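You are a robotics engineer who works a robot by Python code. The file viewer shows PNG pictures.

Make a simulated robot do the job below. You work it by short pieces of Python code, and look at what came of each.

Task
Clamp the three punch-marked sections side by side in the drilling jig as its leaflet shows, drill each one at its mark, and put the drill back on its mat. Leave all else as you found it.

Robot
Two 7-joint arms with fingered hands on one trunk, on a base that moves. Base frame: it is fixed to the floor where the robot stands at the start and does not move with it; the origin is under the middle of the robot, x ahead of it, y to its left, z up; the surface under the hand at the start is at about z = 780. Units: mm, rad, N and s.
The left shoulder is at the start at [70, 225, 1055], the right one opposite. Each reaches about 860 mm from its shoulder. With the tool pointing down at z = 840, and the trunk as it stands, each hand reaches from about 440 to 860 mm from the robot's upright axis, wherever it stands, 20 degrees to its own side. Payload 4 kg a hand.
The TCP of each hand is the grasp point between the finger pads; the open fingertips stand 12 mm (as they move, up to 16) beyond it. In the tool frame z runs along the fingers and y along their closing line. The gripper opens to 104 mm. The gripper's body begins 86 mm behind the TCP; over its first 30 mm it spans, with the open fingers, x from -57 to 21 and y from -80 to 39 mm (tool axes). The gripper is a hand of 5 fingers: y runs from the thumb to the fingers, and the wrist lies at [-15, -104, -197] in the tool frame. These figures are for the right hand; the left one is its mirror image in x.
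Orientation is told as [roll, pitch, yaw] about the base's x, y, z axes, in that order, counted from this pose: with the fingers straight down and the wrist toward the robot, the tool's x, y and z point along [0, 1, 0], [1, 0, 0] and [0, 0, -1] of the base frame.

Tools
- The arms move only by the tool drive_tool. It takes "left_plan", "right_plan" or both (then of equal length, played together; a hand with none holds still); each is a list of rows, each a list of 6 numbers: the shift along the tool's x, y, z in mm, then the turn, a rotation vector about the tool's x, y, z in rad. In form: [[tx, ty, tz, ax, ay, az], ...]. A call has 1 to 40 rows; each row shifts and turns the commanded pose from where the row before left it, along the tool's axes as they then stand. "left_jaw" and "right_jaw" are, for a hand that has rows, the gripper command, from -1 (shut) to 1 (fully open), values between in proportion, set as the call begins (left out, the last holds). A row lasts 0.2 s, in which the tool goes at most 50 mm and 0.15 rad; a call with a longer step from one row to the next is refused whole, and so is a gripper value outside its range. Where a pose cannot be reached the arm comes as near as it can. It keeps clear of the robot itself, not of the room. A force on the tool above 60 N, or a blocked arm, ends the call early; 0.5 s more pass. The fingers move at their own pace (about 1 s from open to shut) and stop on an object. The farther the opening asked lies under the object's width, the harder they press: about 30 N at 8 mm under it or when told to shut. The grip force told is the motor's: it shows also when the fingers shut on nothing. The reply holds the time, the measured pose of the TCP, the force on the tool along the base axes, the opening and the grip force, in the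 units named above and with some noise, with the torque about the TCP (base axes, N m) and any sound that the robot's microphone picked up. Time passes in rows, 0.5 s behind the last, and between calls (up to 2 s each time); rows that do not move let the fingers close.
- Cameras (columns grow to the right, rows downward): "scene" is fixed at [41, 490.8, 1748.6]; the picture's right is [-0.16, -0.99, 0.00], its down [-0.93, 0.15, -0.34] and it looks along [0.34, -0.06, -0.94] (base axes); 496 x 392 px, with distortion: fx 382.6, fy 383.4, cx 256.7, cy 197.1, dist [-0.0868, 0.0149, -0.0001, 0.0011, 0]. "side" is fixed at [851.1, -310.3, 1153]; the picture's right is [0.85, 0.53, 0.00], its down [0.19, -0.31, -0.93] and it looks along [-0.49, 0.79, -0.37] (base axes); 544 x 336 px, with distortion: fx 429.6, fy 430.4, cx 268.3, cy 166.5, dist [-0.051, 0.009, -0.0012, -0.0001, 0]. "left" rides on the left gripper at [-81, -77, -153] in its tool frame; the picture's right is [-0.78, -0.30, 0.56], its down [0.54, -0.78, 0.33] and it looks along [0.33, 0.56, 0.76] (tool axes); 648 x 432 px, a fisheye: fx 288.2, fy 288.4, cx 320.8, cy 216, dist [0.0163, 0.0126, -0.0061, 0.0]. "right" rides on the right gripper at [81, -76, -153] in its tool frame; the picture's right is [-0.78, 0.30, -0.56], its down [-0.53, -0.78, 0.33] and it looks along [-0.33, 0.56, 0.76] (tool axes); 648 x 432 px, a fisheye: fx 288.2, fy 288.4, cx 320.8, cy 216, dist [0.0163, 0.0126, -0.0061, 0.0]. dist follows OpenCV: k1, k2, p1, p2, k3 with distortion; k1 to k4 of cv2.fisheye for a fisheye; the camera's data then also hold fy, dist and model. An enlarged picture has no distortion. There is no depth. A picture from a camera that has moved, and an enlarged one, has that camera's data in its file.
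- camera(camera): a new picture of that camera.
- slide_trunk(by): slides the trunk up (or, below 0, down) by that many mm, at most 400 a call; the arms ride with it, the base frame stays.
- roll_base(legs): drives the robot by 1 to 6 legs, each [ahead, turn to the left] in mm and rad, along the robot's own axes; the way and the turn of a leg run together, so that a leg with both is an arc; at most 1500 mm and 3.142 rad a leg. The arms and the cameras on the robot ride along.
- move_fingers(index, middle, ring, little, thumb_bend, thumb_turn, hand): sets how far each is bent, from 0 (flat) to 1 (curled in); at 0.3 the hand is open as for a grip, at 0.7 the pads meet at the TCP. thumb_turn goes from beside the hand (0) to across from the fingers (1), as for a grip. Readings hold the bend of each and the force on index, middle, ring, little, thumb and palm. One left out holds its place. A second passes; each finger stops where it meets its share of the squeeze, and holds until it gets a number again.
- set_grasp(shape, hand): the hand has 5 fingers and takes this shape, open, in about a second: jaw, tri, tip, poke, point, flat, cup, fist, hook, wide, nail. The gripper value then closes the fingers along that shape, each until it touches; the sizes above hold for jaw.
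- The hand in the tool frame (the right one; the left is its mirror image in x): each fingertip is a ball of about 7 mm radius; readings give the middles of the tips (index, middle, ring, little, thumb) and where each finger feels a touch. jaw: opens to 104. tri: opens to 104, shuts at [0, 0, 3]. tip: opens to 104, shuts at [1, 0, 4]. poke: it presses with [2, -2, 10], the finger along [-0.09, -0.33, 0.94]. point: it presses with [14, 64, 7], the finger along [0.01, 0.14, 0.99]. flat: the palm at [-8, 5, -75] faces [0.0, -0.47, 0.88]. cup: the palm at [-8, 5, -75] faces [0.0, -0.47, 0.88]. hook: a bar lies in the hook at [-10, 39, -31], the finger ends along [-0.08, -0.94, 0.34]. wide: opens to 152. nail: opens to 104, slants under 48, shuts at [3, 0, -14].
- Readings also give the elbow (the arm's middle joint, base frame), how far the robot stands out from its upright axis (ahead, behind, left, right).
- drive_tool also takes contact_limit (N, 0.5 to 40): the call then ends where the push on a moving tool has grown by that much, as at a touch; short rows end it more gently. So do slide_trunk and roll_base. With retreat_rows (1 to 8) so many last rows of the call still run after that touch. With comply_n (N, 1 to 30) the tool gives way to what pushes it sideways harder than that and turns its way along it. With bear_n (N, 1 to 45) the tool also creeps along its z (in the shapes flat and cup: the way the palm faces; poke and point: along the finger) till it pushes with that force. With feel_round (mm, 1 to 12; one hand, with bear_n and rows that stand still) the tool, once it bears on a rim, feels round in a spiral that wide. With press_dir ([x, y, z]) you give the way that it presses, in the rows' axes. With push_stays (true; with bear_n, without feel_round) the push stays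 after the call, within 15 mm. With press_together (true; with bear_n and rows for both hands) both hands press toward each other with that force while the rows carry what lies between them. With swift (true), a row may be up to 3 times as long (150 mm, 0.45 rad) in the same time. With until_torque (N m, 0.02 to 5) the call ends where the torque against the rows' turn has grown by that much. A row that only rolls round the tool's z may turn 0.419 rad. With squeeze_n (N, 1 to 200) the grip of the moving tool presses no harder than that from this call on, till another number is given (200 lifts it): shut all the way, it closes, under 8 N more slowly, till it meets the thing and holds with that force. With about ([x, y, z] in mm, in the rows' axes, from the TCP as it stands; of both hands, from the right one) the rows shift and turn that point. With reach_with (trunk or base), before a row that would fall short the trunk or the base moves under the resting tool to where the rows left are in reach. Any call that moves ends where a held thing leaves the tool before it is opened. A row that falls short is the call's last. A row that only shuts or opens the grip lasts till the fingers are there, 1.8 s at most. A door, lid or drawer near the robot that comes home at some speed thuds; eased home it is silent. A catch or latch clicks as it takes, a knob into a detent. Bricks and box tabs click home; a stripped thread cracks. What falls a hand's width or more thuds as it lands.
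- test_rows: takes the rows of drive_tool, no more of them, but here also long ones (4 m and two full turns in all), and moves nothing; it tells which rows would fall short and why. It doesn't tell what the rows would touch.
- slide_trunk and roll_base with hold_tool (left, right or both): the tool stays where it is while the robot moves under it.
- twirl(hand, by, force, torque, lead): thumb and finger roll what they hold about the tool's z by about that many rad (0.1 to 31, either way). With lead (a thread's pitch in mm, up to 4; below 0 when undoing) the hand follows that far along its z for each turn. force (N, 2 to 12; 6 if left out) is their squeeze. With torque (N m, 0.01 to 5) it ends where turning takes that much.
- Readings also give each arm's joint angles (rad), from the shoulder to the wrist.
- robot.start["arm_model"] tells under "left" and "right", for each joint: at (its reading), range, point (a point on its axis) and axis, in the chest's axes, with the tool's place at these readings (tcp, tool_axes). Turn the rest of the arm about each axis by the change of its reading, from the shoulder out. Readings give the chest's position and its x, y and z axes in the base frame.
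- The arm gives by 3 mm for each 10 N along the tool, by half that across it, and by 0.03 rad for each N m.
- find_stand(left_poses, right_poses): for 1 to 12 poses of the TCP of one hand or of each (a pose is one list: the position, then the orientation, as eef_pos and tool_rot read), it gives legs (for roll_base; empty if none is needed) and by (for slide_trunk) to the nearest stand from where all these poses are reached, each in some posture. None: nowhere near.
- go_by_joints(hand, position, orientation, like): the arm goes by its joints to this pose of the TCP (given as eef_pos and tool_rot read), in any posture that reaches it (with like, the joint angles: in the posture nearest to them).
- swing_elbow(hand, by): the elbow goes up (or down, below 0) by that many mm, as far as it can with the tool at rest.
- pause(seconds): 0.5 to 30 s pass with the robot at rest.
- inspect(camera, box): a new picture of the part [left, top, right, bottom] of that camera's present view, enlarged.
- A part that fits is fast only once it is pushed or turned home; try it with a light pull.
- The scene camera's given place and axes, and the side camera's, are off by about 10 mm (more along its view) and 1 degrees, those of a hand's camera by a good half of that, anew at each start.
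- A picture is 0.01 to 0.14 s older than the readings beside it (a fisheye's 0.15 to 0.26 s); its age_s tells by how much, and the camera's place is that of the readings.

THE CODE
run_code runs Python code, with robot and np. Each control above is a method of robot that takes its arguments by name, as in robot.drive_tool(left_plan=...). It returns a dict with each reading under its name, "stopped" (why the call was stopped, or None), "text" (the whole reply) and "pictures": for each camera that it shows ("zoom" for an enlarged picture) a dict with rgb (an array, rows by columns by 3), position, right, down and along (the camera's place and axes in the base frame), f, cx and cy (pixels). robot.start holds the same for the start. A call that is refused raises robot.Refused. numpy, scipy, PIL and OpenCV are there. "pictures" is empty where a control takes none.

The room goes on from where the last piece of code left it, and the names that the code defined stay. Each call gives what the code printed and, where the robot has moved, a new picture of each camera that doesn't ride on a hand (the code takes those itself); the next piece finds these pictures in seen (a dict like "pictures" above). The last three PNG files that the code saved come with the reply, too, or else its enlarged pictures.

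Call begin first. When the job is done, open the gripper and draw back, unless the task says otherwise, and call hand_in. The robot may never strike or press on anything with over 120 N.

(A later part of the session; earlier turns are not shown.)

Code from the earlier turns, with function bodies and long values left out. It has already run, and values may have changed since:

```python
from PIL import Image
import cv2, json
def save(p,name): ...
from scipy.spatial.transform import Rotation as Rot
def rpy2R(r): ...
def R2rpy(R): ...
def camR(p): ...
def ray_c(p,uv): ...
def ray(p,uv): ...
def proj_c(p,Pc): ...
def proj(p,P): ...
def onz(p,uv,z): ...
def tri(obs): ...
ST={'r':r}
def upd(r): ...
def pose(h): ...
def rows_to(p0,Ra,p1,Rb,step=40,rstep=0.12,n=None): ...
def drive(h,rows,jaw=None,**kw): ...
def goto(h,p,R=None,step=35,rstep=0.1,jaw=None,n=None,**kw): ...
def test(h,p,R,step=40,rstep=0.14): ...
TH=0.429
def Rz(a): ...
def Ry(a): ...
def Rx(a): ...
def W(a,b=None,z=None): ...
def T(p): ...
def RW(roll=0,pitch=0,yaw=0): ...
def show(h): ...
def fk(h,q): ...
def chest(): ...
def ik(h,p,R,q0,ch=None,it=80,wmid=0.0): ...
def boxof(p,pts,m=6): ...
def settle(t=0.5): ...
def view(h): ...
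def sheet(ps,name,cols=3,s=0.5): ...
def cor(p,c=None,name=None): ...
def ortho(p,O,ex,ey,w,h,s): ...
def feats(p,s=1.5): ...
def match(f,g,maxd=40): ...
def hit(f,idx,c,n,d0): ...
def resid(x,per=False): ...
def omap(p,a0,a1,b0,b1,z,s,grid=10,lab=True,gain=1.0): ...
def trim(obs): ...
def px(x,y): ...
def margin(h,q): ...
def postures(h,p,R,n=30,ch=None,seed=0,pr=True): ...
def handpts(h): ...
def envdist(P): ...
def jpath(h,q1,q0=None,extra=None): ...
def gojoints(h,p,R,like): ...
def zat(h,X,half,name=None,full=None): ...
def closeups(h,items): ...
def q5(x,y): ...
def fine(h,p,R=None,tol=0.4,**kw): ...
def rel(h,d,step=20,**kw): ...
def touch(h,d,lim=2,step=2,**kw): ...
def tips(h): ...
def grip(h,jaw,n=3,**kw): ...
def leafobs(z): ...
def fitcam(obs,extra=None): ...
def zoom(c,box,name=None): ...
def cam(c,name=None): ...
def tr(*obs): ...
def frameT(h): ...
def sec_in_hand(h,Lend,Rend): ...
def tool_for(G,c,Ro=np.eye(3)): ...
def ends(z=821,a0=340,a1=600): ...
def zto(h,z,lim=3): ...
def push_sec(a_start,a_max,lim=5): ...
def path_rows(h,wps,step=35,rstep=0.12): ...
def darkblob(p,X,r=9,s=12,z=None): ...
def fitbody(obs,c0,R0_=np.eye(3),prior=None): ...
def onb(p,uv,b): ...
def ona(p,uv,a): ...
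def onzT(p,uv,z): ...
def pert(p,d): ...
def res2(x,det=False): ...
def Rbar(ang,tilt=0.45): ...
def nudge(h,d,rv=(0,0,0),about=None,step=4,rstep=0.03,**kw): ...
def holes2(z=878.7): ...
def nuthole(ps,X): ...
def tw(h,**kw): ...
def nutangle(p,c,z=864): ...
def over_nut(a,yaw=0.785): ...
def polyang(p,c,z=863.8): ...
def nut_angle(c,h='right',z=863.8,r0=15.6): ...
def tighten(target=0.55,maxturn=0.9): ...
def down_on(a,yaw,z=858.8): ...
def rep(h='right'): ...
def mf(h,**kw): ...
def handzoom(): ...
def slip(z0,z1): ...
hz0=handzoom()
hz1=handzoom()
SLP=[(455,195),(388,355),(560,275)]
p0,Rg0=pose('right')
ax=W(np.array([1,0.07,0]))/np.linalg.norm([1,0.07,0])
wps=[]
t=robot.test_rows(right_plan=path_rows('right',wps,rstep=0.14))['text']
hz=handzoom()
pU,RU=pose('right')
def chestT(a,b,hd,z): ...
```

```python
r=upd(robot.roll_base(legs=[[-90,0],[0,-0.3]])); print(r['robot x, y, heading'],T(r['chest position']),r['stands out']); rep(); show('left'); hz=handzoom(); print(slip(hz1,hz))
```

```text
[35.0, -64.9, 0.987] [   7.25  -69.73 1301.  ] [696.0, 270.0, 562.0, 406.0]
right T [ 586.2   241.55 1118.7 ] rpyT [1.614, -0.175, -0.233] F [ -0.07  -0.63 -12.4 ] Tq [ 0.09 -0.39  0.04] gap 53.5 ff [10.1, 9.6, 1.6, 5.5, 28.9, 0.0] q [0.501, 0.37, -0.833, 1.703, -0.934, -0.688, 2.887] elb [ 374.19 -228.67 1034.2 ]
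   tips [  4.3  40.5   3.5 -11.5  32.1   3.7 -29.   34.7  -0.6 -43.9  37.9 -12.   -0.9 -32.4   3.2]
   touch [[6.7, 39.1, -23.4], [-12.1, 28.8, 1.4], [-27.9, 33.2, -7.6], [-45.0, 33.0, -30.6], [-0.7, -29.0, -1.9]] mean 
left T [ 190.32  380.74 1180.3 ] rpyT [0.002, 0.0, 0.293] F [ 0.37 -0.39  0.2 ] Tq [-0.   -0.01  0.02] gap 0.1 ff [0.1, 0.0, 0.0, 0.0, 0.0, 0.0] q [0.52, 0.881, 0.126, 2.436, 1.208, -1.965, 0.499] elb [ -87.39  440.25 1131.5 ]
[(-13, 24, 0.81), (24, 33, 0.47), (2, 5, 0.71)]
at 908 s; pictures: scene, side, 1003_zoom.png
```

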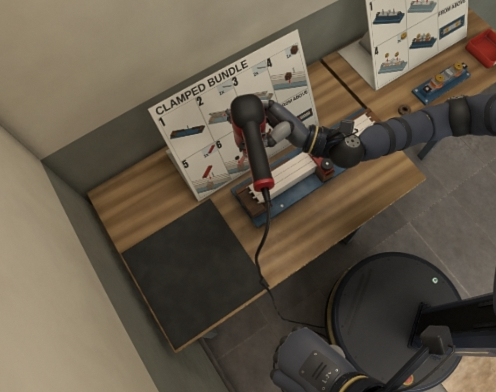

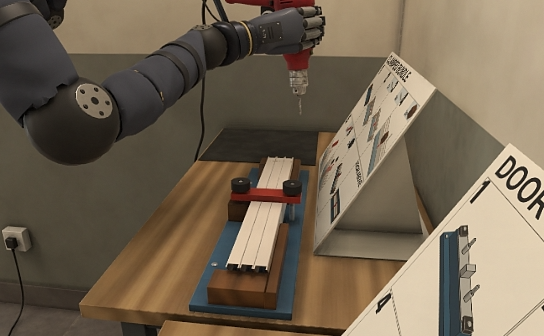

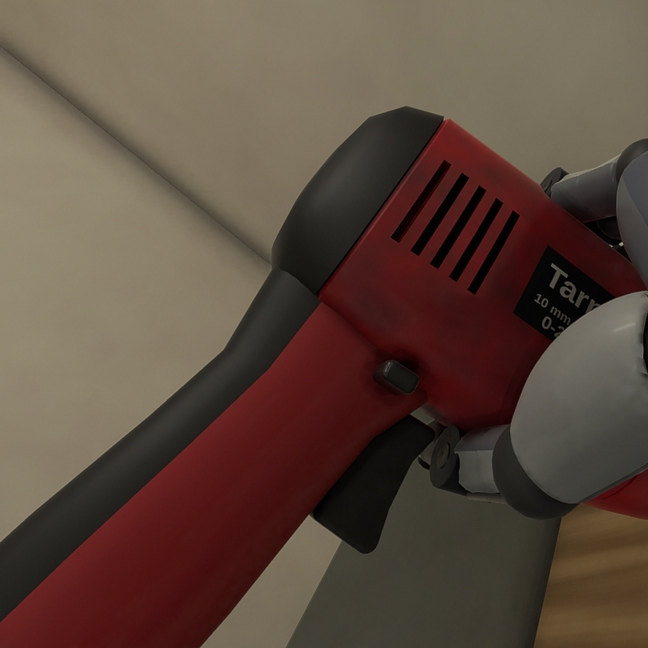

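```python
def RL(yaw=0,tilt=0): return Rz(TH+yaw)@np.array([[-1,0,0],[0,0,-1],[0,-1,0.]]).T
print(np.linalg.det(RL()))
for hd in (0.15,0.3):
  for zt in (1200,1300):
    for yaw in (0,-0.25,0.25):
        c=np.array([556,209,1075])+Rz(yaw)@np.array([-75,-30,0])
        print('hd',hd,'trunk',zt,'yaw',yaw)
        o=postures('left',W(c),RL(yaw),n=12,ch=chestT(7,-70,hd,zt),pr=False)
        for x in o[:4]: print('   ',x[0],round(x[1],2),x[2])
```

```text
0.9999999999999998
hd 0.15 trunk 1200 yaw 0
    [ 1.24  1.06 -1.17  1.6  -0.86  1.36 -1.27] 0.65 [ 169.4   463.68 1149.44]
    [ 0.8   0.81 -0.45  1.6  -1.21  1.69 -1.08] 0.32 [ 186.64  419.93 1050.7 ]
    [ 2.11 -0.19  2.43  1.6  -1.84 -1.78  0.39] 0.13 [ 334.07  157.25 1355.89]
    [ 2.15 -0.14  2.5   1.6   1.24  1.71 -2.74] 0.06 [ 327.67  171.04 1367.19]
hd 0.15 trunk 1200 yaw -0.25
    [ 1.85  0.91 -2.09  1.37 -0.4   1.44 -1.78] 0.47 [ 211.8   442.02 1250.95]
    [ 1.4   0.96 -1.36  1.37 -0.76  1.6  -1.54] 0.41 [ 204.72  448.98 1168.64]
    [ 1.02  0.82 -0.71  1.37 -1.07  1.83 -1.36] 0.18 [ 214.05  423.03 1090.25]
    [ 2.02 -0.14  2.39  1.37 -1.98 -1.91  0.31] 0.1 [ 346.41  176.19 1329.57]
hd 0.15 trunk 1200 yaw 0.25
    [ 1.34  1.16 -1.34  1.81 -0.9   1.03 -1.04] 0.71 [ 144.09  475.8  1169.98]
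    [ 0.89  1.03 -0.73  1.81 -1.14  1.25 -0.9 ] 0.71 [ 148.55  458.53 1097.62]
    [ 1.88  1.13 -2.02  1.81 -0.6   0.87 -1.25] 0.54 [ 149.07  473.18 1238.97]
    [ 0.63  0.72 -0.23  1.81 -1.44  1.61 -0.79] 0.4 [ 172.76  398.57 1008.6 ]
hd 0.15 trunk 1300 yaw 0
    [ 1.09  1.03 -1.25  1.53 -0.89  1.24 -1.46] 0.77 [ 168.63  457.16 1218.58]
    [ 0.61  0.74 -0.41  1.53 -1.35  1.64 -1.27] 0.37 [ 165.14  400.37 1105.82]
    [ 1.85 -0.21  2.38  1.53 -1.68 -1.75  0.27] 0.18 [ 364.56  156.9  1374.6 ]
    [ 1.9  -0.15  2.47  1.53  1.39  1.67 -2.86] 0.09 [ 360.47  173.7  1389.98]
hd 0.15 trunk 1300 yaw -0.25
    [ 1.25  0.92 -1.44  1.29 -0.79  1.49 -1.72] 0.52 [ 208.31  441.17 1235.14]
    [ 0.85  0.78 -0.72  1.29 -1.19  1.76 -1.55] 0.25 [ 201.35  411.03 1150.54]
    [ 1.77 -0.15  2.33  1.29 -1.82 -1.86  0.22] 0.15 [ 368.96  175.93 1350.6 ]
    [ 1.83 -0.09  2.46  1.29  1.21  1.77 -2.89] 0.1 [ 364.22  195.16 1368.97]
hd 0.15 trunk 1300 yaw 0.25
    [ 1.02  1.1  -1.23  1.74 -0.99  0.95 -1.19] 0.78 [ 142.96  467.07 1219.31]
    [ 0.68  0.99 -0.75  1.74 -1.22  1.14 -1.08] 0.78 [ 133.62  447.77 1159.75]
    [ 0.42  0.6  -0.16  1.74 -1.6   1.59 -1.01] 0.42 [ 141.98  364.35 1057.78]
    [ 1.91 -0.27  2.43  1.74 -1.49 -1.66  0.33] 0.13 [ 358.7   132.92 1391.99]
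hd 0.3 trunk 1200 yaw 0
    [ 1.37  0.82 -1.32  1.45 -0.83  1.38 -1.31] 0.63 [ 165.65  452.28 1156.57]
    [ 1.84  0.78 -2.06  1.45 -0.36  1.18 -1.62] 0.5 [ 173.29  445.52 1257.1 ]
    [ 0.96  0.59 -0.59  1.45 -1.28  1.73 -1.11] 0.28 [ 183.55  403.18 1052.88]
    [ 2.07 -0.32  2.48  1.45 -1.78 -1.81  0.49] 0.08 [ 308.    160.51 1337.55]
hd 0.3 trunk 1200 yaw -0.25
    [ 1.81  0.64 -2.1   1.19 -0.32  1.48 -1.85] 0.47 [ 210.3   420.23 1256.03]
    [ 1.49  0.7  -1.49  1.19 -0.71  1.62 -1.61] 0.39 [ 201.9   431.86 1180.03]
    [ 1.23  0.63 -1.    1.19 -1.02  1.8  -1.46] 0.21 [ 206.46  416.17 1118.11]
    [ 1.99 -0.23  2.51  1.19  1.18  1.91 -2.7 ] 0.06 [ 315.05  194.83 1317.38]
hd 0.3 trunk 1200 yaw 0.25
    [ 1.3   0.89 -1.26  1.67 -0.98  1.12 -1.01] 0.84 [ 140.47  463.2  1146.74]
    [ 1.87  0.86 -2.06  1.67 -0.45  0.86 -1.36] 0.51 [ 147.92  458.77 1258.67]
    [ 0.79  0.52 -0.38  1.67 -1.51  1.66 -0.83] 0.35 [ 169.82  380.39 1008.67]
hd 0.3 trunk 1300 yaw 0
    [ 1.18  0.78 -1.32  1.38 -0.91  1.3  -1.47] 0.71 [ 164.02  442.29 1210.43]
    [ 0.78  0.55 -0.56  1.38 -1.42  1.68 -1.3 ] 0.32 [ 163.91  383.49 1107.26]
    [ 1.85 -0.3   2.48  1.38  1.45  1.71 -2.75] 0.09 [ 329.92  174.04 1372.02]
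    [ 1.82 -0.33  2.42  1.38 -1.65 -1.75  0.39] 0.07 [ 331.66  165.83 1364.3 ]
hd 0.3 trunk 1300 yaw -0.25
    [ 1.34  0.66 -1.55  1.11 -0.76  1.53 -1.77] 0.48 [ 206.56  421.92 1238.71]
    [ 1.02  0.56 -0.89  1.11 -1.21  1.78 -1.61] 0.23 [ 200.05  395.08 1160.91]
    [ 1.73 -0.27  2.36  1.11 -1.78 -1.88  0.35] 0.13 [ 335.01  190.28 1336.27]
    [ 1.76 -0.23  2.45  1.11  1.29  1.83 -2.78] 0.12 [ 332.77  200.63 1346.46]
hd 0.3 trunk 1300 yaw 0.25
    [ 1.06  0.85 -1.21  1.6  -1.08  1.05 -1.16] 0.91 [ 134.39  451.04 1192.76]
    [ 0.58  0.43 -0.3   1.6  -1.68  1.64 -1.05] 0.36 [ 141.85  344.74 1057.16]
at 908 s; pictures: none, as the robot has not moved
```

```python
print(test('left',W(330,400,1050),RW(0,-0.3,-0.5)).split('\n')[0])
goto('left',W(300,400,1120),RW(0,0,0),step=30); show('left')
r=upd(robot.roll_base(legs=[[0,-0.26]],hold_tool='both')); print(r['robot x, y, heading'],T(r['chest position']),r['stands out']); rep(); show('left')
upd(robot.slide_trunk(by=-50)); 
goto('left',W(370,380,980),RW(0,-0.35,-0.75),step=25); show('left'); settle()
hz=handzoom(); print(slip(hz1,hz)); rep()
f=cam('left','a.png'); zl_=zat('left',(585,225,960),110,'b.png',f); zs=zat('side',(585,225,1010),150,'c.png')
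```

```text
every row is in reach
  err 2.8 0.004
left T [ 298.33  397.86 1120.7 ] rpyT [-0.003, 0.002, 0.002] F [-1.03  0.14  0.1 ] Tq [ 0.   -0.04  0.  ] gap 0.1 ff [0.0, 0.0, 0.0, 0.0, 0.1, 0.1] q [0.653, 0.853, -0.305, 2.096, 1.122, -1.588, 0.166] elb [ -52.52  444.86 1136.8 ]
[33.2, -62.2, 0.724] [   8.07  -68.9  1300.8 ] [692.0, 270.0, 593.0, 308.0]
right T [ 584.64  242.48 1117.1 ] rpyT [1.61, -0.179, -0.232] F [  0.22   0.23 -13.7 ] Tq [ 0.1  -0.39  0.01] gap 53.0 ff [9.9, 9.5, 1.3, 7.8, 29.6, 0.0] q [0.621, 0.082, -0.962, 1.456, -0.983, -0.541, 2.896] elb [ 335.07 -214.19 1038.1 ]
   tips [  5.4  38.9   3.7 -11.5  32.1   3.7 -29.1  35.3   0.6 -43.8  40.5 -11.8  -1.3 -33.1   2.8]
   touch [[5.8, 38.4, -8.4], [-11.9, 29.2, 1.0], [-28.8, 33.5, -7.6], [-44.1, 33.7, -31.1], [-1.2, -33.6, -18.4]] mean 
left T [ 298.37  397.95 1120.1 ] rpyT [-0.001, 0.0, 0.006] F [-0.28  0.35  0.8 ] Tq [0.01 0.02 0.01] gap 0.1 ff [0.0, 0.0, 0.0, 0.0, 0.0, 0.0] q [-0.007, 1.047, 0.408, 2.262, 1.23, -1.555, 0.178] elb [ -61.8   446.68 1143.4 ]
  err 2.1 0.005
left T [371.65 380.26 978.8 ] rpyT [-0.005, -0.351, -0.749] F [-0.27 -0.1  -0.1 ] Tq [ 0.03  0.03 -0.02] gap 0.1 ff [0.0, 0.0, 0.1, 0.1, 0.0, 0.1] q [0.126, 0.794, 0.178, 1.759, 1.644, -1.377, -0.949] elb [ -17.15  405.59 1023.9 ]
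[(-13, 29, 0.77), (26, 36, 0.48), (4, 6, 0.71)]
right T [ 583.7   242.59 1069.1 ] rpyT [1.61, -0.177, -0.232] F [  0.13   0.05 -13.4 ] Tq [ 0.14 -0.36  0.03] gap 52.6 ff [9.3, 9.2, 2.3, 8.3, 30.1, 0.0] q [0.618, 0.08, -0.955, 1.457, -0.979, -0.538, 2.887] elb [ 332.59 -214.81  988.4 ]
   tips [  5.4  38.9   3.7 -11.5  32.1   3.7 -29.2  35.2  -0.5 -43.3  41.6 -12.   -1.  -31.8   3.6]
   touch [[5.1, 38.0, -8.2], [-11.5, 27.9, 0.9], [-28.3, 32.8, -7.4], [-45.2, 33.1, -32.7], [-1.0, -34.1, -19.2]] mean [ -0.46   0.15 -12.95]
at 918 s; pictures: scene, side, a.png, b.png, c.png
```

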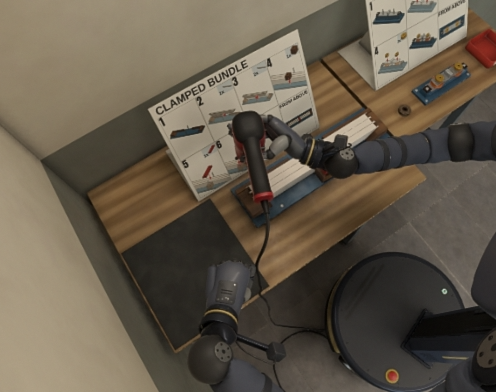

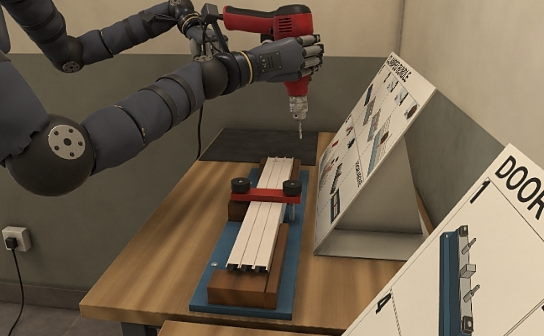

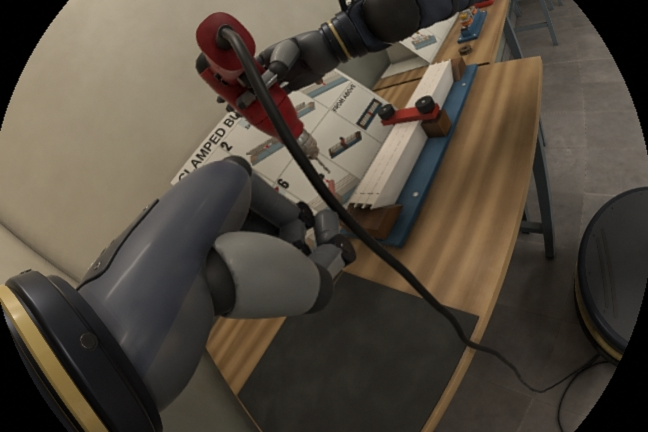

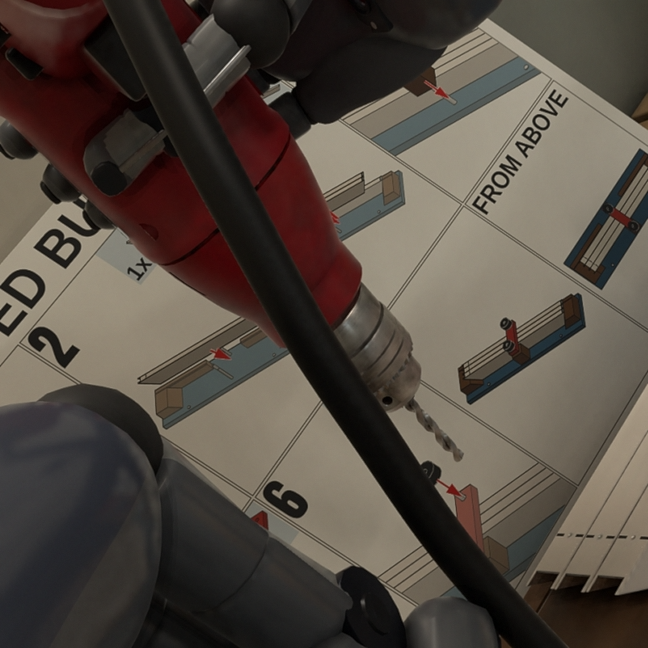

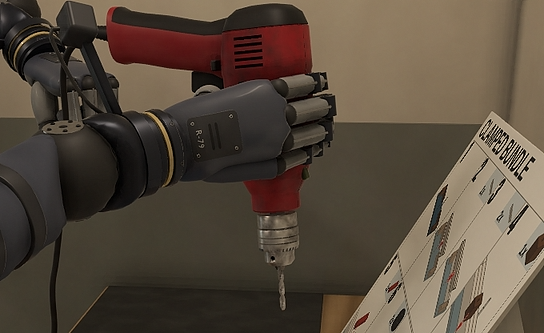

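```python
def vmap(p,c,az,w,z0,z1,s,grid=10,gain=1.3):
    """upright plane through T point c=(a,b), seen looking along azimuth az; x to the right"""
    p=cor(p); rgt=np.array([np.sin(az),-np.cos(az),0]); O=np.array([c[0],c[1],z1])-rgt*w
    im,_=ortho(p,W(O),W(rgt),np.array([0,0,-1.]),2*w,z1-z0,s)
    im=np.clip(im.astype(float)*gain,0,255).astype(np.uint8); ov=im.copy()
    if grid:
        for z in np.arange(np.ceil(z0/grid)*grid,z1,grid): cv2.line(ov,(0,int((z1-z)*s)),(im.shape[1],int((z1-z)*s)),(0,255,255),1)
        for x in np.arange(-np.floor(w/grid)*grid,w,grid): cv2.line(ov,(int((x+w)*s),0),(int((x+w)*s),im.shape[0]),(0,255,255) if x else (255,255,0),1)
        im=cv2.addWeighted(ov,0.25,im,0.75,0)
        for z in np.arange(np.ceil(z0/grid)*grid,z1,grid*2): cv2.putText(im,'%d'%z,(1,int((z1-z)*s)-2),cv2.FONT_HERSHEY_PLAIN,0.8,(255,255,0),1)
    return im
def azof(p,c):
    o=T(cor(p)['position']); return np.arctan2(c[1]-o[1],c[0]-o[0])
tip,e=tr((zl_,(459,461)),(zs,(283,310))); print(tip,e)
print(tr((zl_,(409,402)),(zs,(280,268))))
sheet([vmap(p,tip,azof(p,tip),70,870,1170,3) for p in (zs,zl_)],'a.png',2,1); print(azof(zs,tip),azof(zl_,tip))
```

```text
[598.44 210.17 883.13] [0.1, 0.1]
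(array([594.22, 211.64, 921.27]), [1.0, 1.0])
1.626994223559375 -0.4896730879638062
at 918 s; pictures: a.png
```

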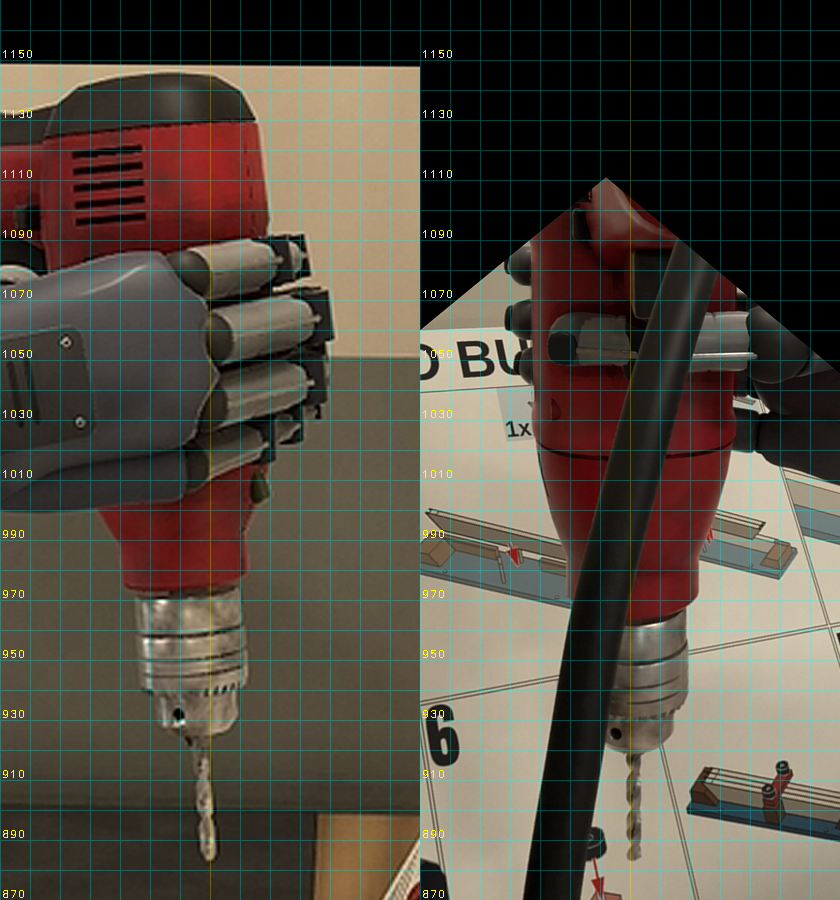

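```python
zc=zat('scene',(520,240,1125),110)
Image.fromarray(omap(zc,410,630,170,320,1125,4,10,gain=1.6)).save('a.png')
print(tr((f,(225,35)),(zs,(107,9))))
```

```text
(array([ 430.76,  280.17, 1131.03]), [9.9, 9.9])
at 918 s; pictures: a.png
```

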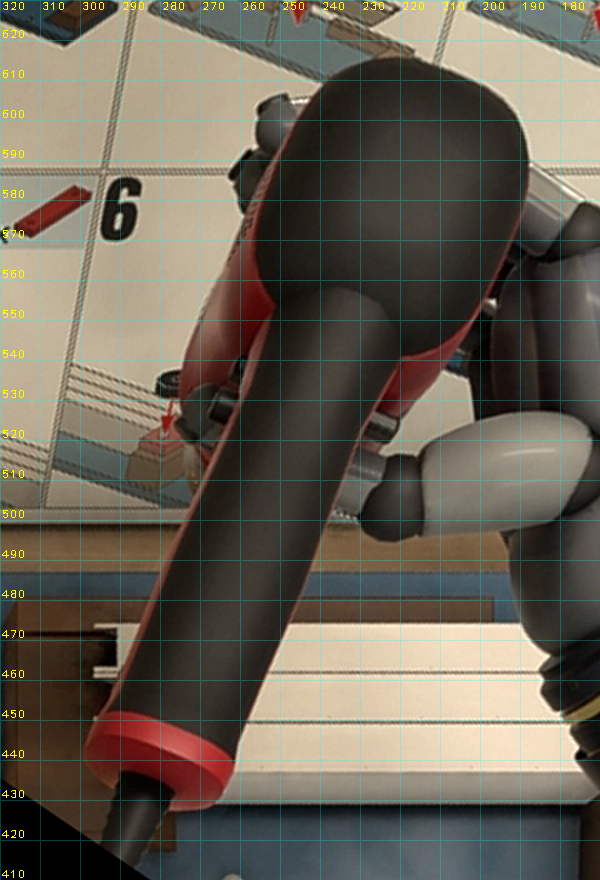

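```python
def dframe(t,yaw):
    w=np.array([t[0],t[1],1.]); w/=np.linalg.norm(w); u=np.array([np.cos(yaw),np.sin(yaw),0]); u-=w*(u@w); u/=np.linalg.norm(u)
    return np.array([u,np.cross(w,u),w]).T
def drill_in_hand(tip,t,yaw):
    p,R=frameT('right'); return R.T@(np.array(tip)-p),R.T@dframe(t,yaw)
GD=drill_in_hand((598.5,210,883.1),(-0.0857,0.046),-0.40); print(GD)
DY=0.05
p,R=tool_for(GD,(555,209,880),dframe((0,0),DY)); t=test('right',p,R).split('\n')[0]; print(t)
goto('left',W(350,430,1040),RW(0,-0.2,-0.5),step=25)
if t.startswith('every'):
    r=goto('right',p,R,step=8,rstep=0.04); rep(); hz=handzoom(); print(slip(hz1,hz))
zs=zat('side',(555,209,1010),150,'c.png')
```

```text
(array([-185.7 ,  -11.2 ,  -35.62]), array([[-0.07, -0.08,  0.99],
       [ 0.98,  0.16,  0.08],
       [-0.17,  0.98,  0.06]]))
every row is in reach
  err 2.3 0.003
right T [ 546.68  231.37 1065.9 ] rpyT [1.634, -0.08, 0.215] F [ -0.21   0.75 -13.4 ] Tq [ 0.27 -0.3  -0.03] gap 54.2 ff [10.3, 9.0, 2.1, 8.2, 29.3, 0.1] q [0.689, 0.257, -0.983, 1.485, -0.468, -0.063, 2.704] elb [ 362.23 -267.08 1005.6 ]
   tips [  6.6  40.    4.9 -11.5  32.1   3.7 -29.2  35.2  -0.5 -44.2  41.  -12.   -1.  -31.8   3.6]
   touch [[8.3, 38.8, -22.8], [-10.6, 28.7, 0.8], [-27.2, 33.0, -6.9], [-43.9, 33.3, -31.7], [-0.7, -33.5, -18.8]] mean 
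[(-16, 32, 0.77), (24, 37, 0.41), (3, 6, 0.7)]
at 923 s; pictures: scene, side, c.png
```

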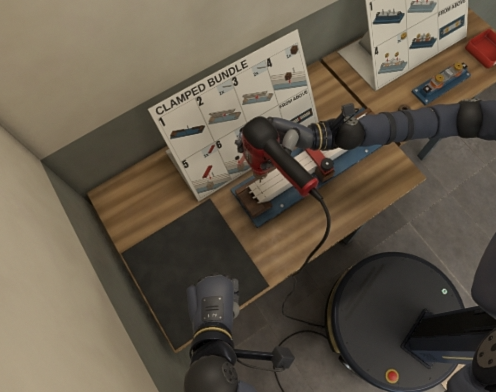

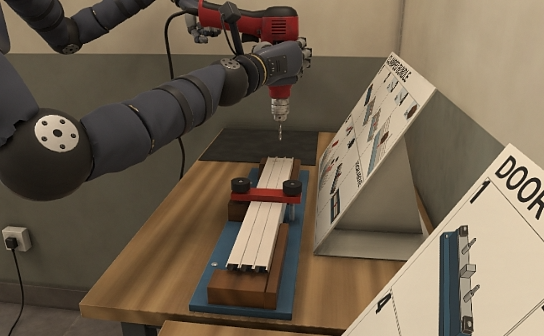

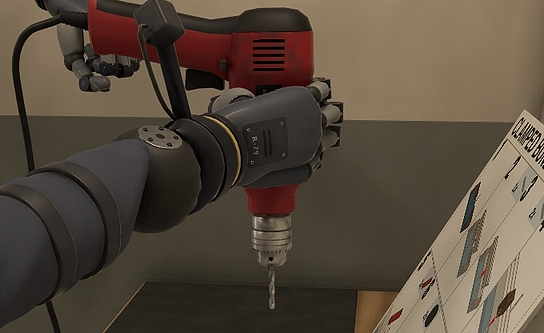

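```python
upd(robot.set_grasp(shape='tip',hand='left')); grip('left',0.75,2,squeeze_n=200); show('left')
RLt=RL(DY); pre=W(483,275,1104)
q0=np.array(ST['r']['left_joint angles'])
cands=postures('left',pre,RLt,n=24,pr=False)
def jdist(h,q0,q1,segs):
    cp,cR=chest(); best=1e9; out=[]
    for t in np.linspace(0,1,21):
        P,R,pts,_=fk(h,q0+(q1-q0)*t); H=((handpts(h)@R.T+P)@cR.T+cp)@Rz(-TH).T
        for A,B in segs:
            A=np.array(A,float);B=np.array(B,float); s=np.clip((H-A)@(B-A)/((B-A)@(B-A)),0,1); best=min(best,np.linalg.norm(H-A-s[:,None]*(B-A),axis=1).min())
        out.append((cR@P+cp,cR@R))
    return round(best),out
segs=[((555,209,880),(555,209,1140)),((555,209,1115),(340,198,1130)),((340,198,1130),(300,200,700))]
for q,m,e in cands: print(q,round(m,2),e,jpath('left',q),jdist('left',q0,q,segs)[0])
```

```text
left T [ 348.17  429.17 1038.9 ] rpyT [0.002, -0.206, -0.501] F [-0.76  0.02  0.  ] Tq [ 0.03 -0.03  0.  ] gap 92.6 ff [0.1, 0.1, 0.0, 0.0, 0.0, 0.0] q [0.103, 0.96, 0.295, 1.874, 1.548, -1.389, -0.609] elb [ -37.4   438.71 1070.1 ]
[ 1.42  0.89 -1.44  1.23 -0.74  1.48 -1.54] 0.52 [ 147.73  463.96 1218.29] {'wallL': 3, 'wallB': 183, 'leaf1': 224, 'leaf2': 567, 'table': 144} 17
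[ 1.46  0.89 -1.51  1.23  2.44 -1.47  1.59] 0.42 [ 148.03  464.5  1225.54] {'wallL': 43, 'wallB': 268, 'leaf1': 231, 'leaf2': 569, 'table': 122} 44
[ 1.19  0.84 -1.03  1.23 -0.97  1.61 -1.43] 0.4 [ 150.17  453.95 1171.48] {'wallL': -27, 'wallB': 209, 'leaf1': 230, 'leaf2': 577, 'table': 146} 13
[ 1.11  0.8  -0.88  1.23  2.08 -1.67  1.75] 0.34 [ 153.15  447.22 1154.41] {'wallL': 42, 'wallB': 268, 'leaf1': 232, 'leaf2': 601, 'table': 117} 72
[ 1.87  0.8  -2.25  1.23 -0.24  1.33 -1.83] 0.32 [ 164.57  451.42 1308.04] {'wallL': 43, 'wallB': 149, 'leaf1': 155, 'leaf2': 510, 'table': 136} 23
[ 1.    0.72 -0.64  1.23 -1.22  1.78 -1.34] 0.23 [ 161.57  430.82 1125.22] {'wallL': -52, 'wallB': 239, 'leaf1': 233, 'leaf2': 584, 'table': 147} 17
[ 1.93 -0.11  2.38  1.23 -1.8  -1.87  0.49] 0.14 [ 314.76  236.09 1352.1 ] {'wallL': -221, 'wallB': 268, 'leaf1': 212, 'leaf2': 602, 'table': 25} 74
[ 1.95 -0.09  2.43  1.23  1.29  1.83 -2.65] 0.13 [ 310.75  242.93 1358.91] {'wallL': -238, 'wallB': 268, 'leaf1': 225, 'leaf2': 602, 'table': 7} 74
at 925 s; pictures: scene, side
```

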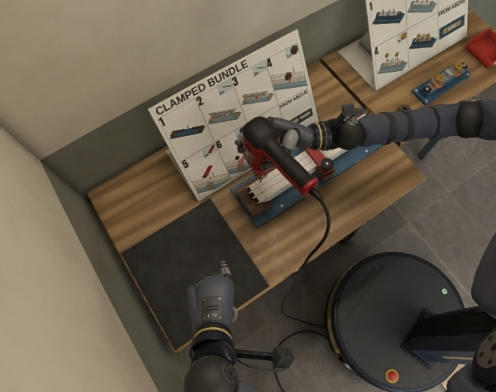

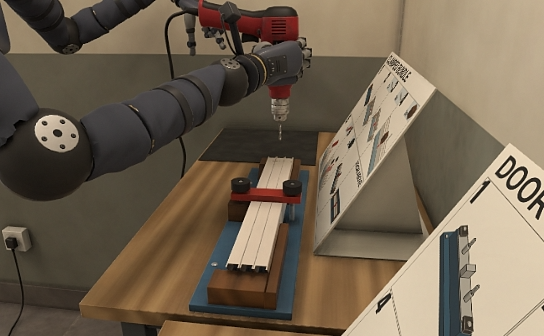

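```python
q1=[c[0] for c in cands if abs(c[0][4]-2.08)<0.1][0]
_,pp=jdist('left',q0,q1,segs)
way=[pp[k] for k in (5,10,15)]+[(pre,RLt)]
print([T(w[0]) for w in way])
t=robot.test_rows(left_plan=path_rows('left',way,rstep=0.14))['text']; print(t)
if t.startswith('every'):
    for p,R in way:
        r=goto('left',p,R,step=25,rstep=0.1); show('left'); P_,R_=frameT('left'); print('  wrist',P_+R_@[15,-104,-197])
        if r['stopped']: break
    settle(); f=cam('left','a.png'); zl_=zat('left',(500,207,1090),70,'b.png',f); zs=zat('side',(500,209,1085),90,'c.png')
```

```text
[array([ 377.43,  363.69, 1041.93]), array([ 409.47,  314.22, 1063.77]), array([ 446.11,  284.3 , 1087.41]), array([ 483.,  275., 1104.])]
every row is in reach
left fingertips at the last pose, as now bent (base frame): [[328.0, 447.0, 1052.0], [297.0, 488.0, 1109.0], [279.0, 488.0, 1112.0], [265.0, 489.0, 1113.0], [328.0, 448.0, 1157.0]]
  err 2.3 0.009
left T [ 379.17  364.95 1042.7 ] rpyT [-0.622, -0.016, -0.179] F [-0.71 -0.11  0.  ] Tq [0.   0.03 0.01] gap 92.7 ff [0.0, 0.0, 0.0, 0.0, 0.0, 0.1] q [0.367, 0.899, 0.01, 1.71, 1.66, -1.487, -0.009] elb [  21.65  440.4  1066.5 ]
  wrist [ 297.06  508.84 1192.38]
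  err 2.6 0.003
left T [ 407.65  312.56 1063.  ] rpyT [-1.061, 0.426, -0.045] F [0.42 0.69 0.2 ] Tq [ 0.04  0.01 -0.02] gap 92.7 ff [0.0, 0.1, 0.1, 0.0, 0.0, 0.0] q [0.574, 0.801, -0.185, 1.562, 1.733, -1.609, 0.593] elb [  73.24  430.33 1067.6 ]
  wrist [ 355.39  494.36 1181.6 ]
left T [ 447.41  283.59 1087.8 ] rpyT [-1.357, 0.975, -0.01] F [ 0.37 -0.39 -0.1 ] Tq [ 0.03 -0.    0.  ] gap 92.7 ff [0.1, 0.0, 0.1, 0.0, 0.0, 0.1] q [0.77, 0.712, -0.344, 1.398, 1.777, -1.74, 1.204] elb [ 127.9   423.14 1081.3 ]
  wrist [ 413.47  479.64 1189.11]
left T [ 482.62  275.95 1103.7 ] rpyT [1.727, 1.566, -2.936] F [-0.05 -1.08  0.4 ] Tq [ 0.03 -0.    0.  ] gap 92.7 ff [0.0, 0.0, 0.0, 0.1, 0.1, 0.0] q [0.972, 0.686, -0.559, 1.236, 1.873, -1.822, 1.822] elb [ 162.9   422.97 1118.8 ]
  wrist [ 458.4   472.08 1207.62]
at 933 s; pictures: scene, side, a.png, b.png, c.png
```

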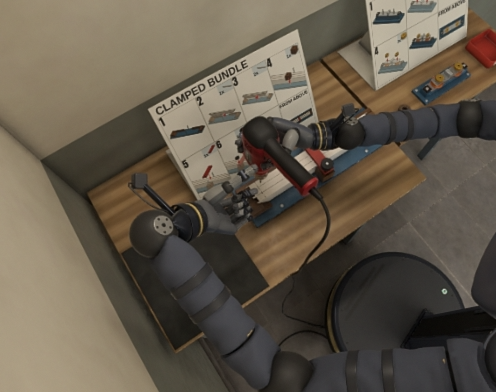

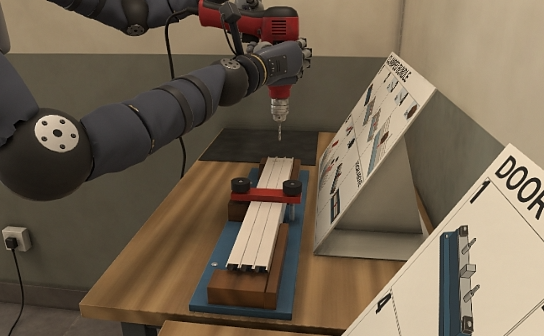

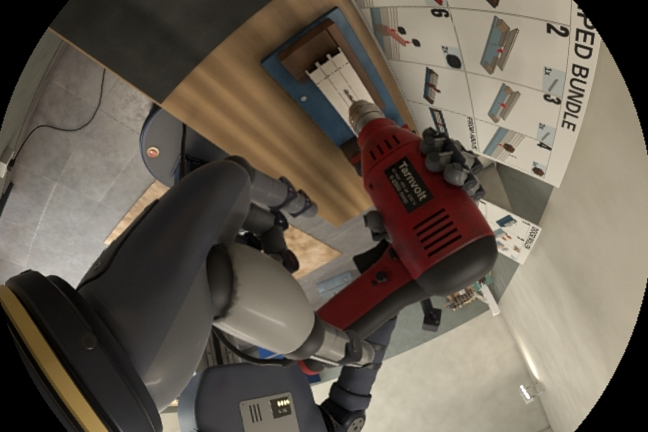

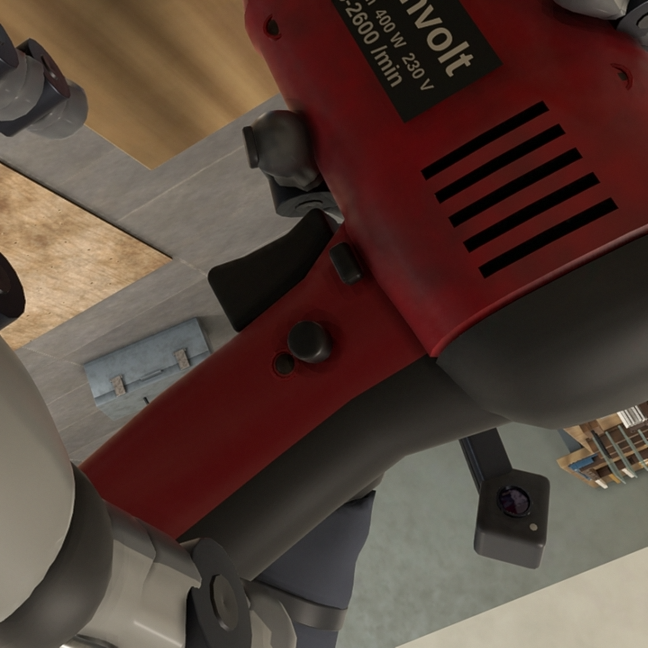

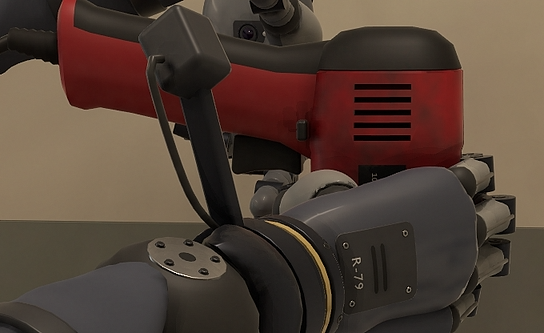

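```python
zt=zat('left',(555,209,865),45,None,f); zst=zat('side',(555,209,870),55)
zbig=zat('left',(510,207,1090),110,None,f)
sheet([vmap(zs,(500,206),np.pi/2+DY,60,1040,1160,5),vmap(zbig,(500,206),np.pi/2+DY,60,1040,1160,5)],'a.png',2,1)
save(zt,'b.png'); save(zst,'c.png')
```

```text
at 933 s; pictures: a.png, b.png, c.png
```

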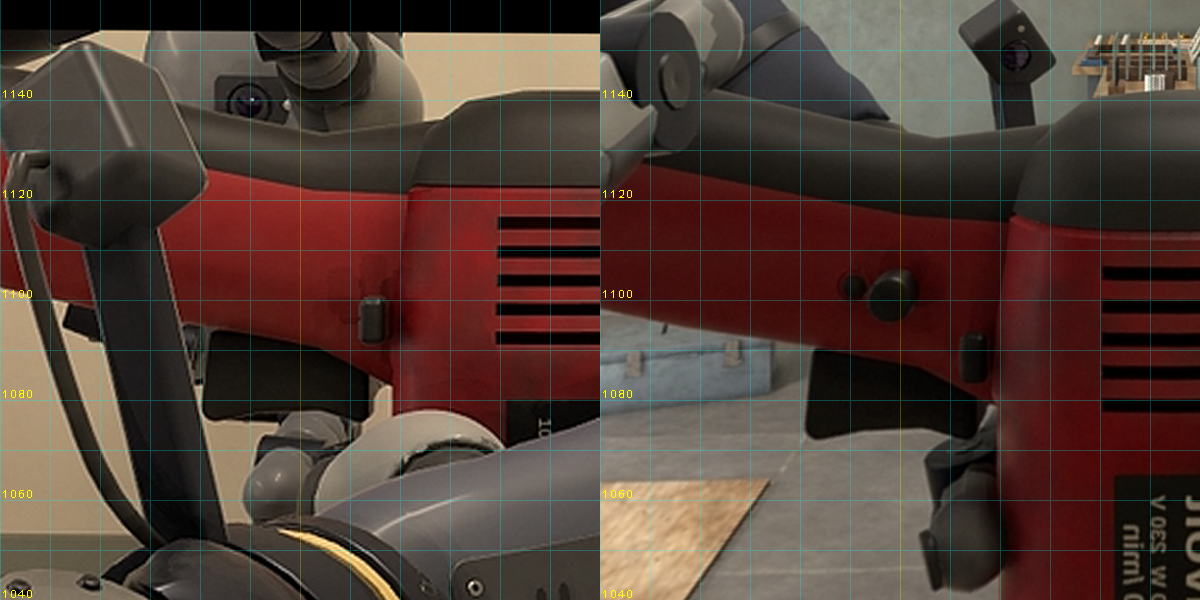

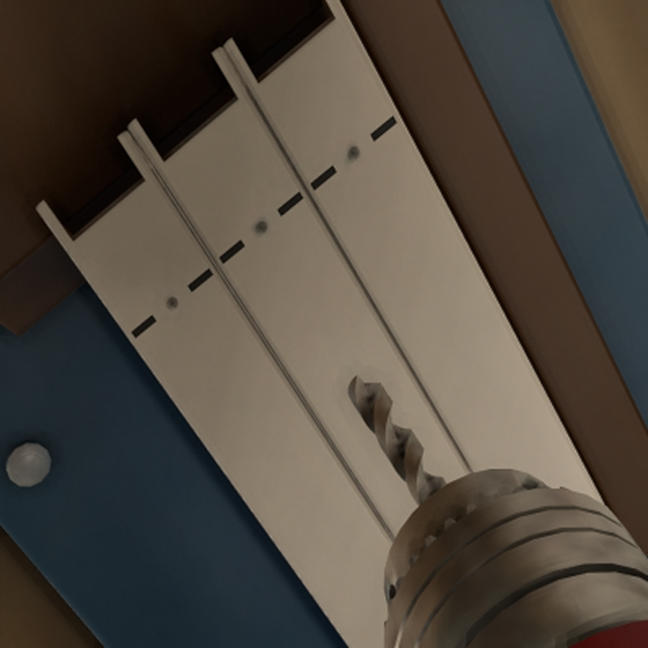

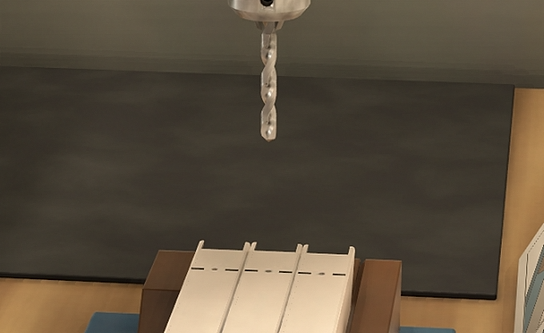

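```python
tip,e=tr((zt,(357,380)),(zst,(269,141))); print('tip',tip,e)
MK=[tr((zt,u),(zst,v)) for u,v in [((172,302),(215,269)),((261,228),(268,271)),((353,152),(321,273))]]; print(MK)
zc=zat('scene',(500,209,1125),110)
Image.fromarray(omap(zc,390,610,150,270,1122,4,10,gain=1.6)).save('a.png')
rows=path_rows('left',[(W(488,209.5,1105),RLt)],step=8); print(robot.test_rows(left_plan=rows)['text'])
```

```text
tip [555.87 209.27 878.53] [1.4, 1.4]
[(array([537.92, 209.46, 832.28]), [1.8, 1.8]), (array([555.98, 209.66, 832.34]), [1.8, 1.8]), (array([574.01, 209.82, 832.44]), [1.9, 1.9])]
every row is in reach
left fingertips at the last pose, as now bent (base frame): [[359.0, 389.0, 1054.0], [327.0, 430.0, 1110.0], [309.0, 430.0, 1113.0], [295.0, 431.0, 1114.0], [358.0, 390.0, 1159.0]]
at 933 s; pictures: scene, side, a.png
```

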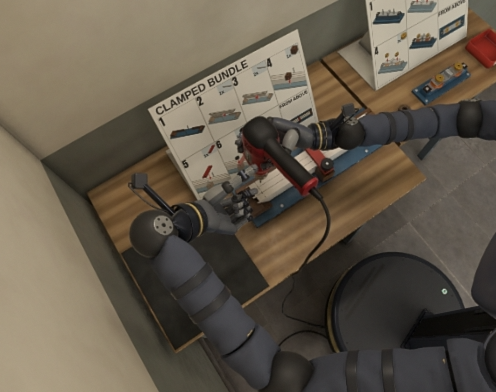

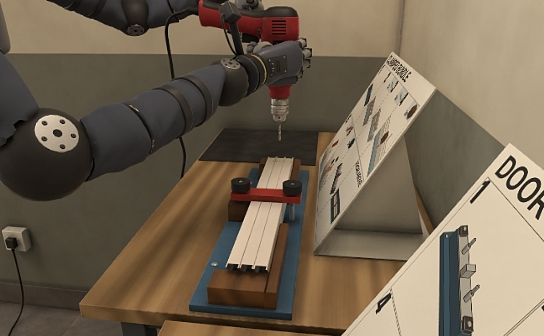

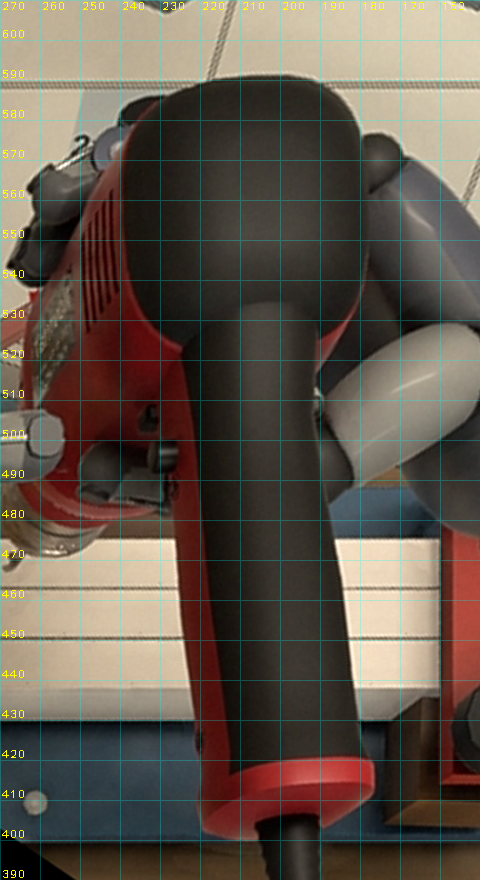

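```python
r=goto('left',W(488,235,1105),RLt,step=6,contact_limit=2.5); show('left')
if not r['stopped']: r=goto('left',W(488,210,1105),RLt,step=3,contact_limit=2)
settle(); rep('left'); print(tips('left')); rep('right')
f=cam('left','a.png'); zl_=zat('left',(495,207,1100),65,'b.png',f); zs=zat('side',(500,209,1095),80,'c.png')
```

```text
left T [ 488.13  234.62 1105.3 ] rpyT [1.493, 1.568, 3.112] F [0.71 0.11 0.6 ] Tq [-0.01  0.    0.  ] gap 92.7 ff [0.0, 0.0, 0.0, 0.1, 0.1, 0.0] q [0.949, 0.648, -0.567, 1.332, 1.857, -1.759, 1.911] elb [ 169.02  415.66 1106.4 ]
left T [ 486.68  210.54 1105.6 ] rpyT [1.608, 1.568, -3.052] F [ 0.03  0.31 -0.7 ] Tq [-0.02 -0.05 -0.01] gap 92.7 ff [0.1, 0.0, 0.0, 0.0, 0.0, 0.0] q [0.932, 0.63, -0.574, 1.396, 1.848, -1.721, 1.963] elb [ 171.38  408.09 1099.8 ]
   tips [  0.1  52.7   4.1   8.8  -3.3 -46.7  25.3  -7.  -55.2  37.2  -8.3 -62.2  -0.4 -52.9   3. ]
   touch None mean [-0.19  0.11 -0.01]
[[ 486.65  206.43 1052.9 ]
 [ 475.45  256.72 1108.92]
 [ 458.54  264.34 1112.66]
 [ 446.3   270.71 1114.  ]
 [ 487.38  207.58 1158.5 ]]
right T [ 546.5   231.45 1066.  ] rpyT [1.634, -0.08, 0.214] F [  0.21   0.45 -13.1 ] Tq [ 0.23 -0.28  0.  ] gap 52.5 ff [10.7, 8.6, 2.4, 6.9, 28.9, 0.0] q [0.689, 0.257, -0.983, 1.485, -0.468, -0.063, 2.702] elb [ 365.66 -265.35 1009.1 ]
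   tips [  4.9  38.2   4.4 -11.5  32.1   3.7 -28.5  34.8  -0.9 -44.   39.4 -11.9  -1.  -31.8   3.6]
   touch [[6.5, 39.1, -22.4], [-12.5, 29.6, 1.4], [-28.1, 33.7, -6.6], [-44.6, 32.5, -31.7], [-1.0, -33.8, -19.0]] mean [ -0.13   0.38 -13.25]
at 938 s; pictures: scene, side, a.png, b.png, c.png
```

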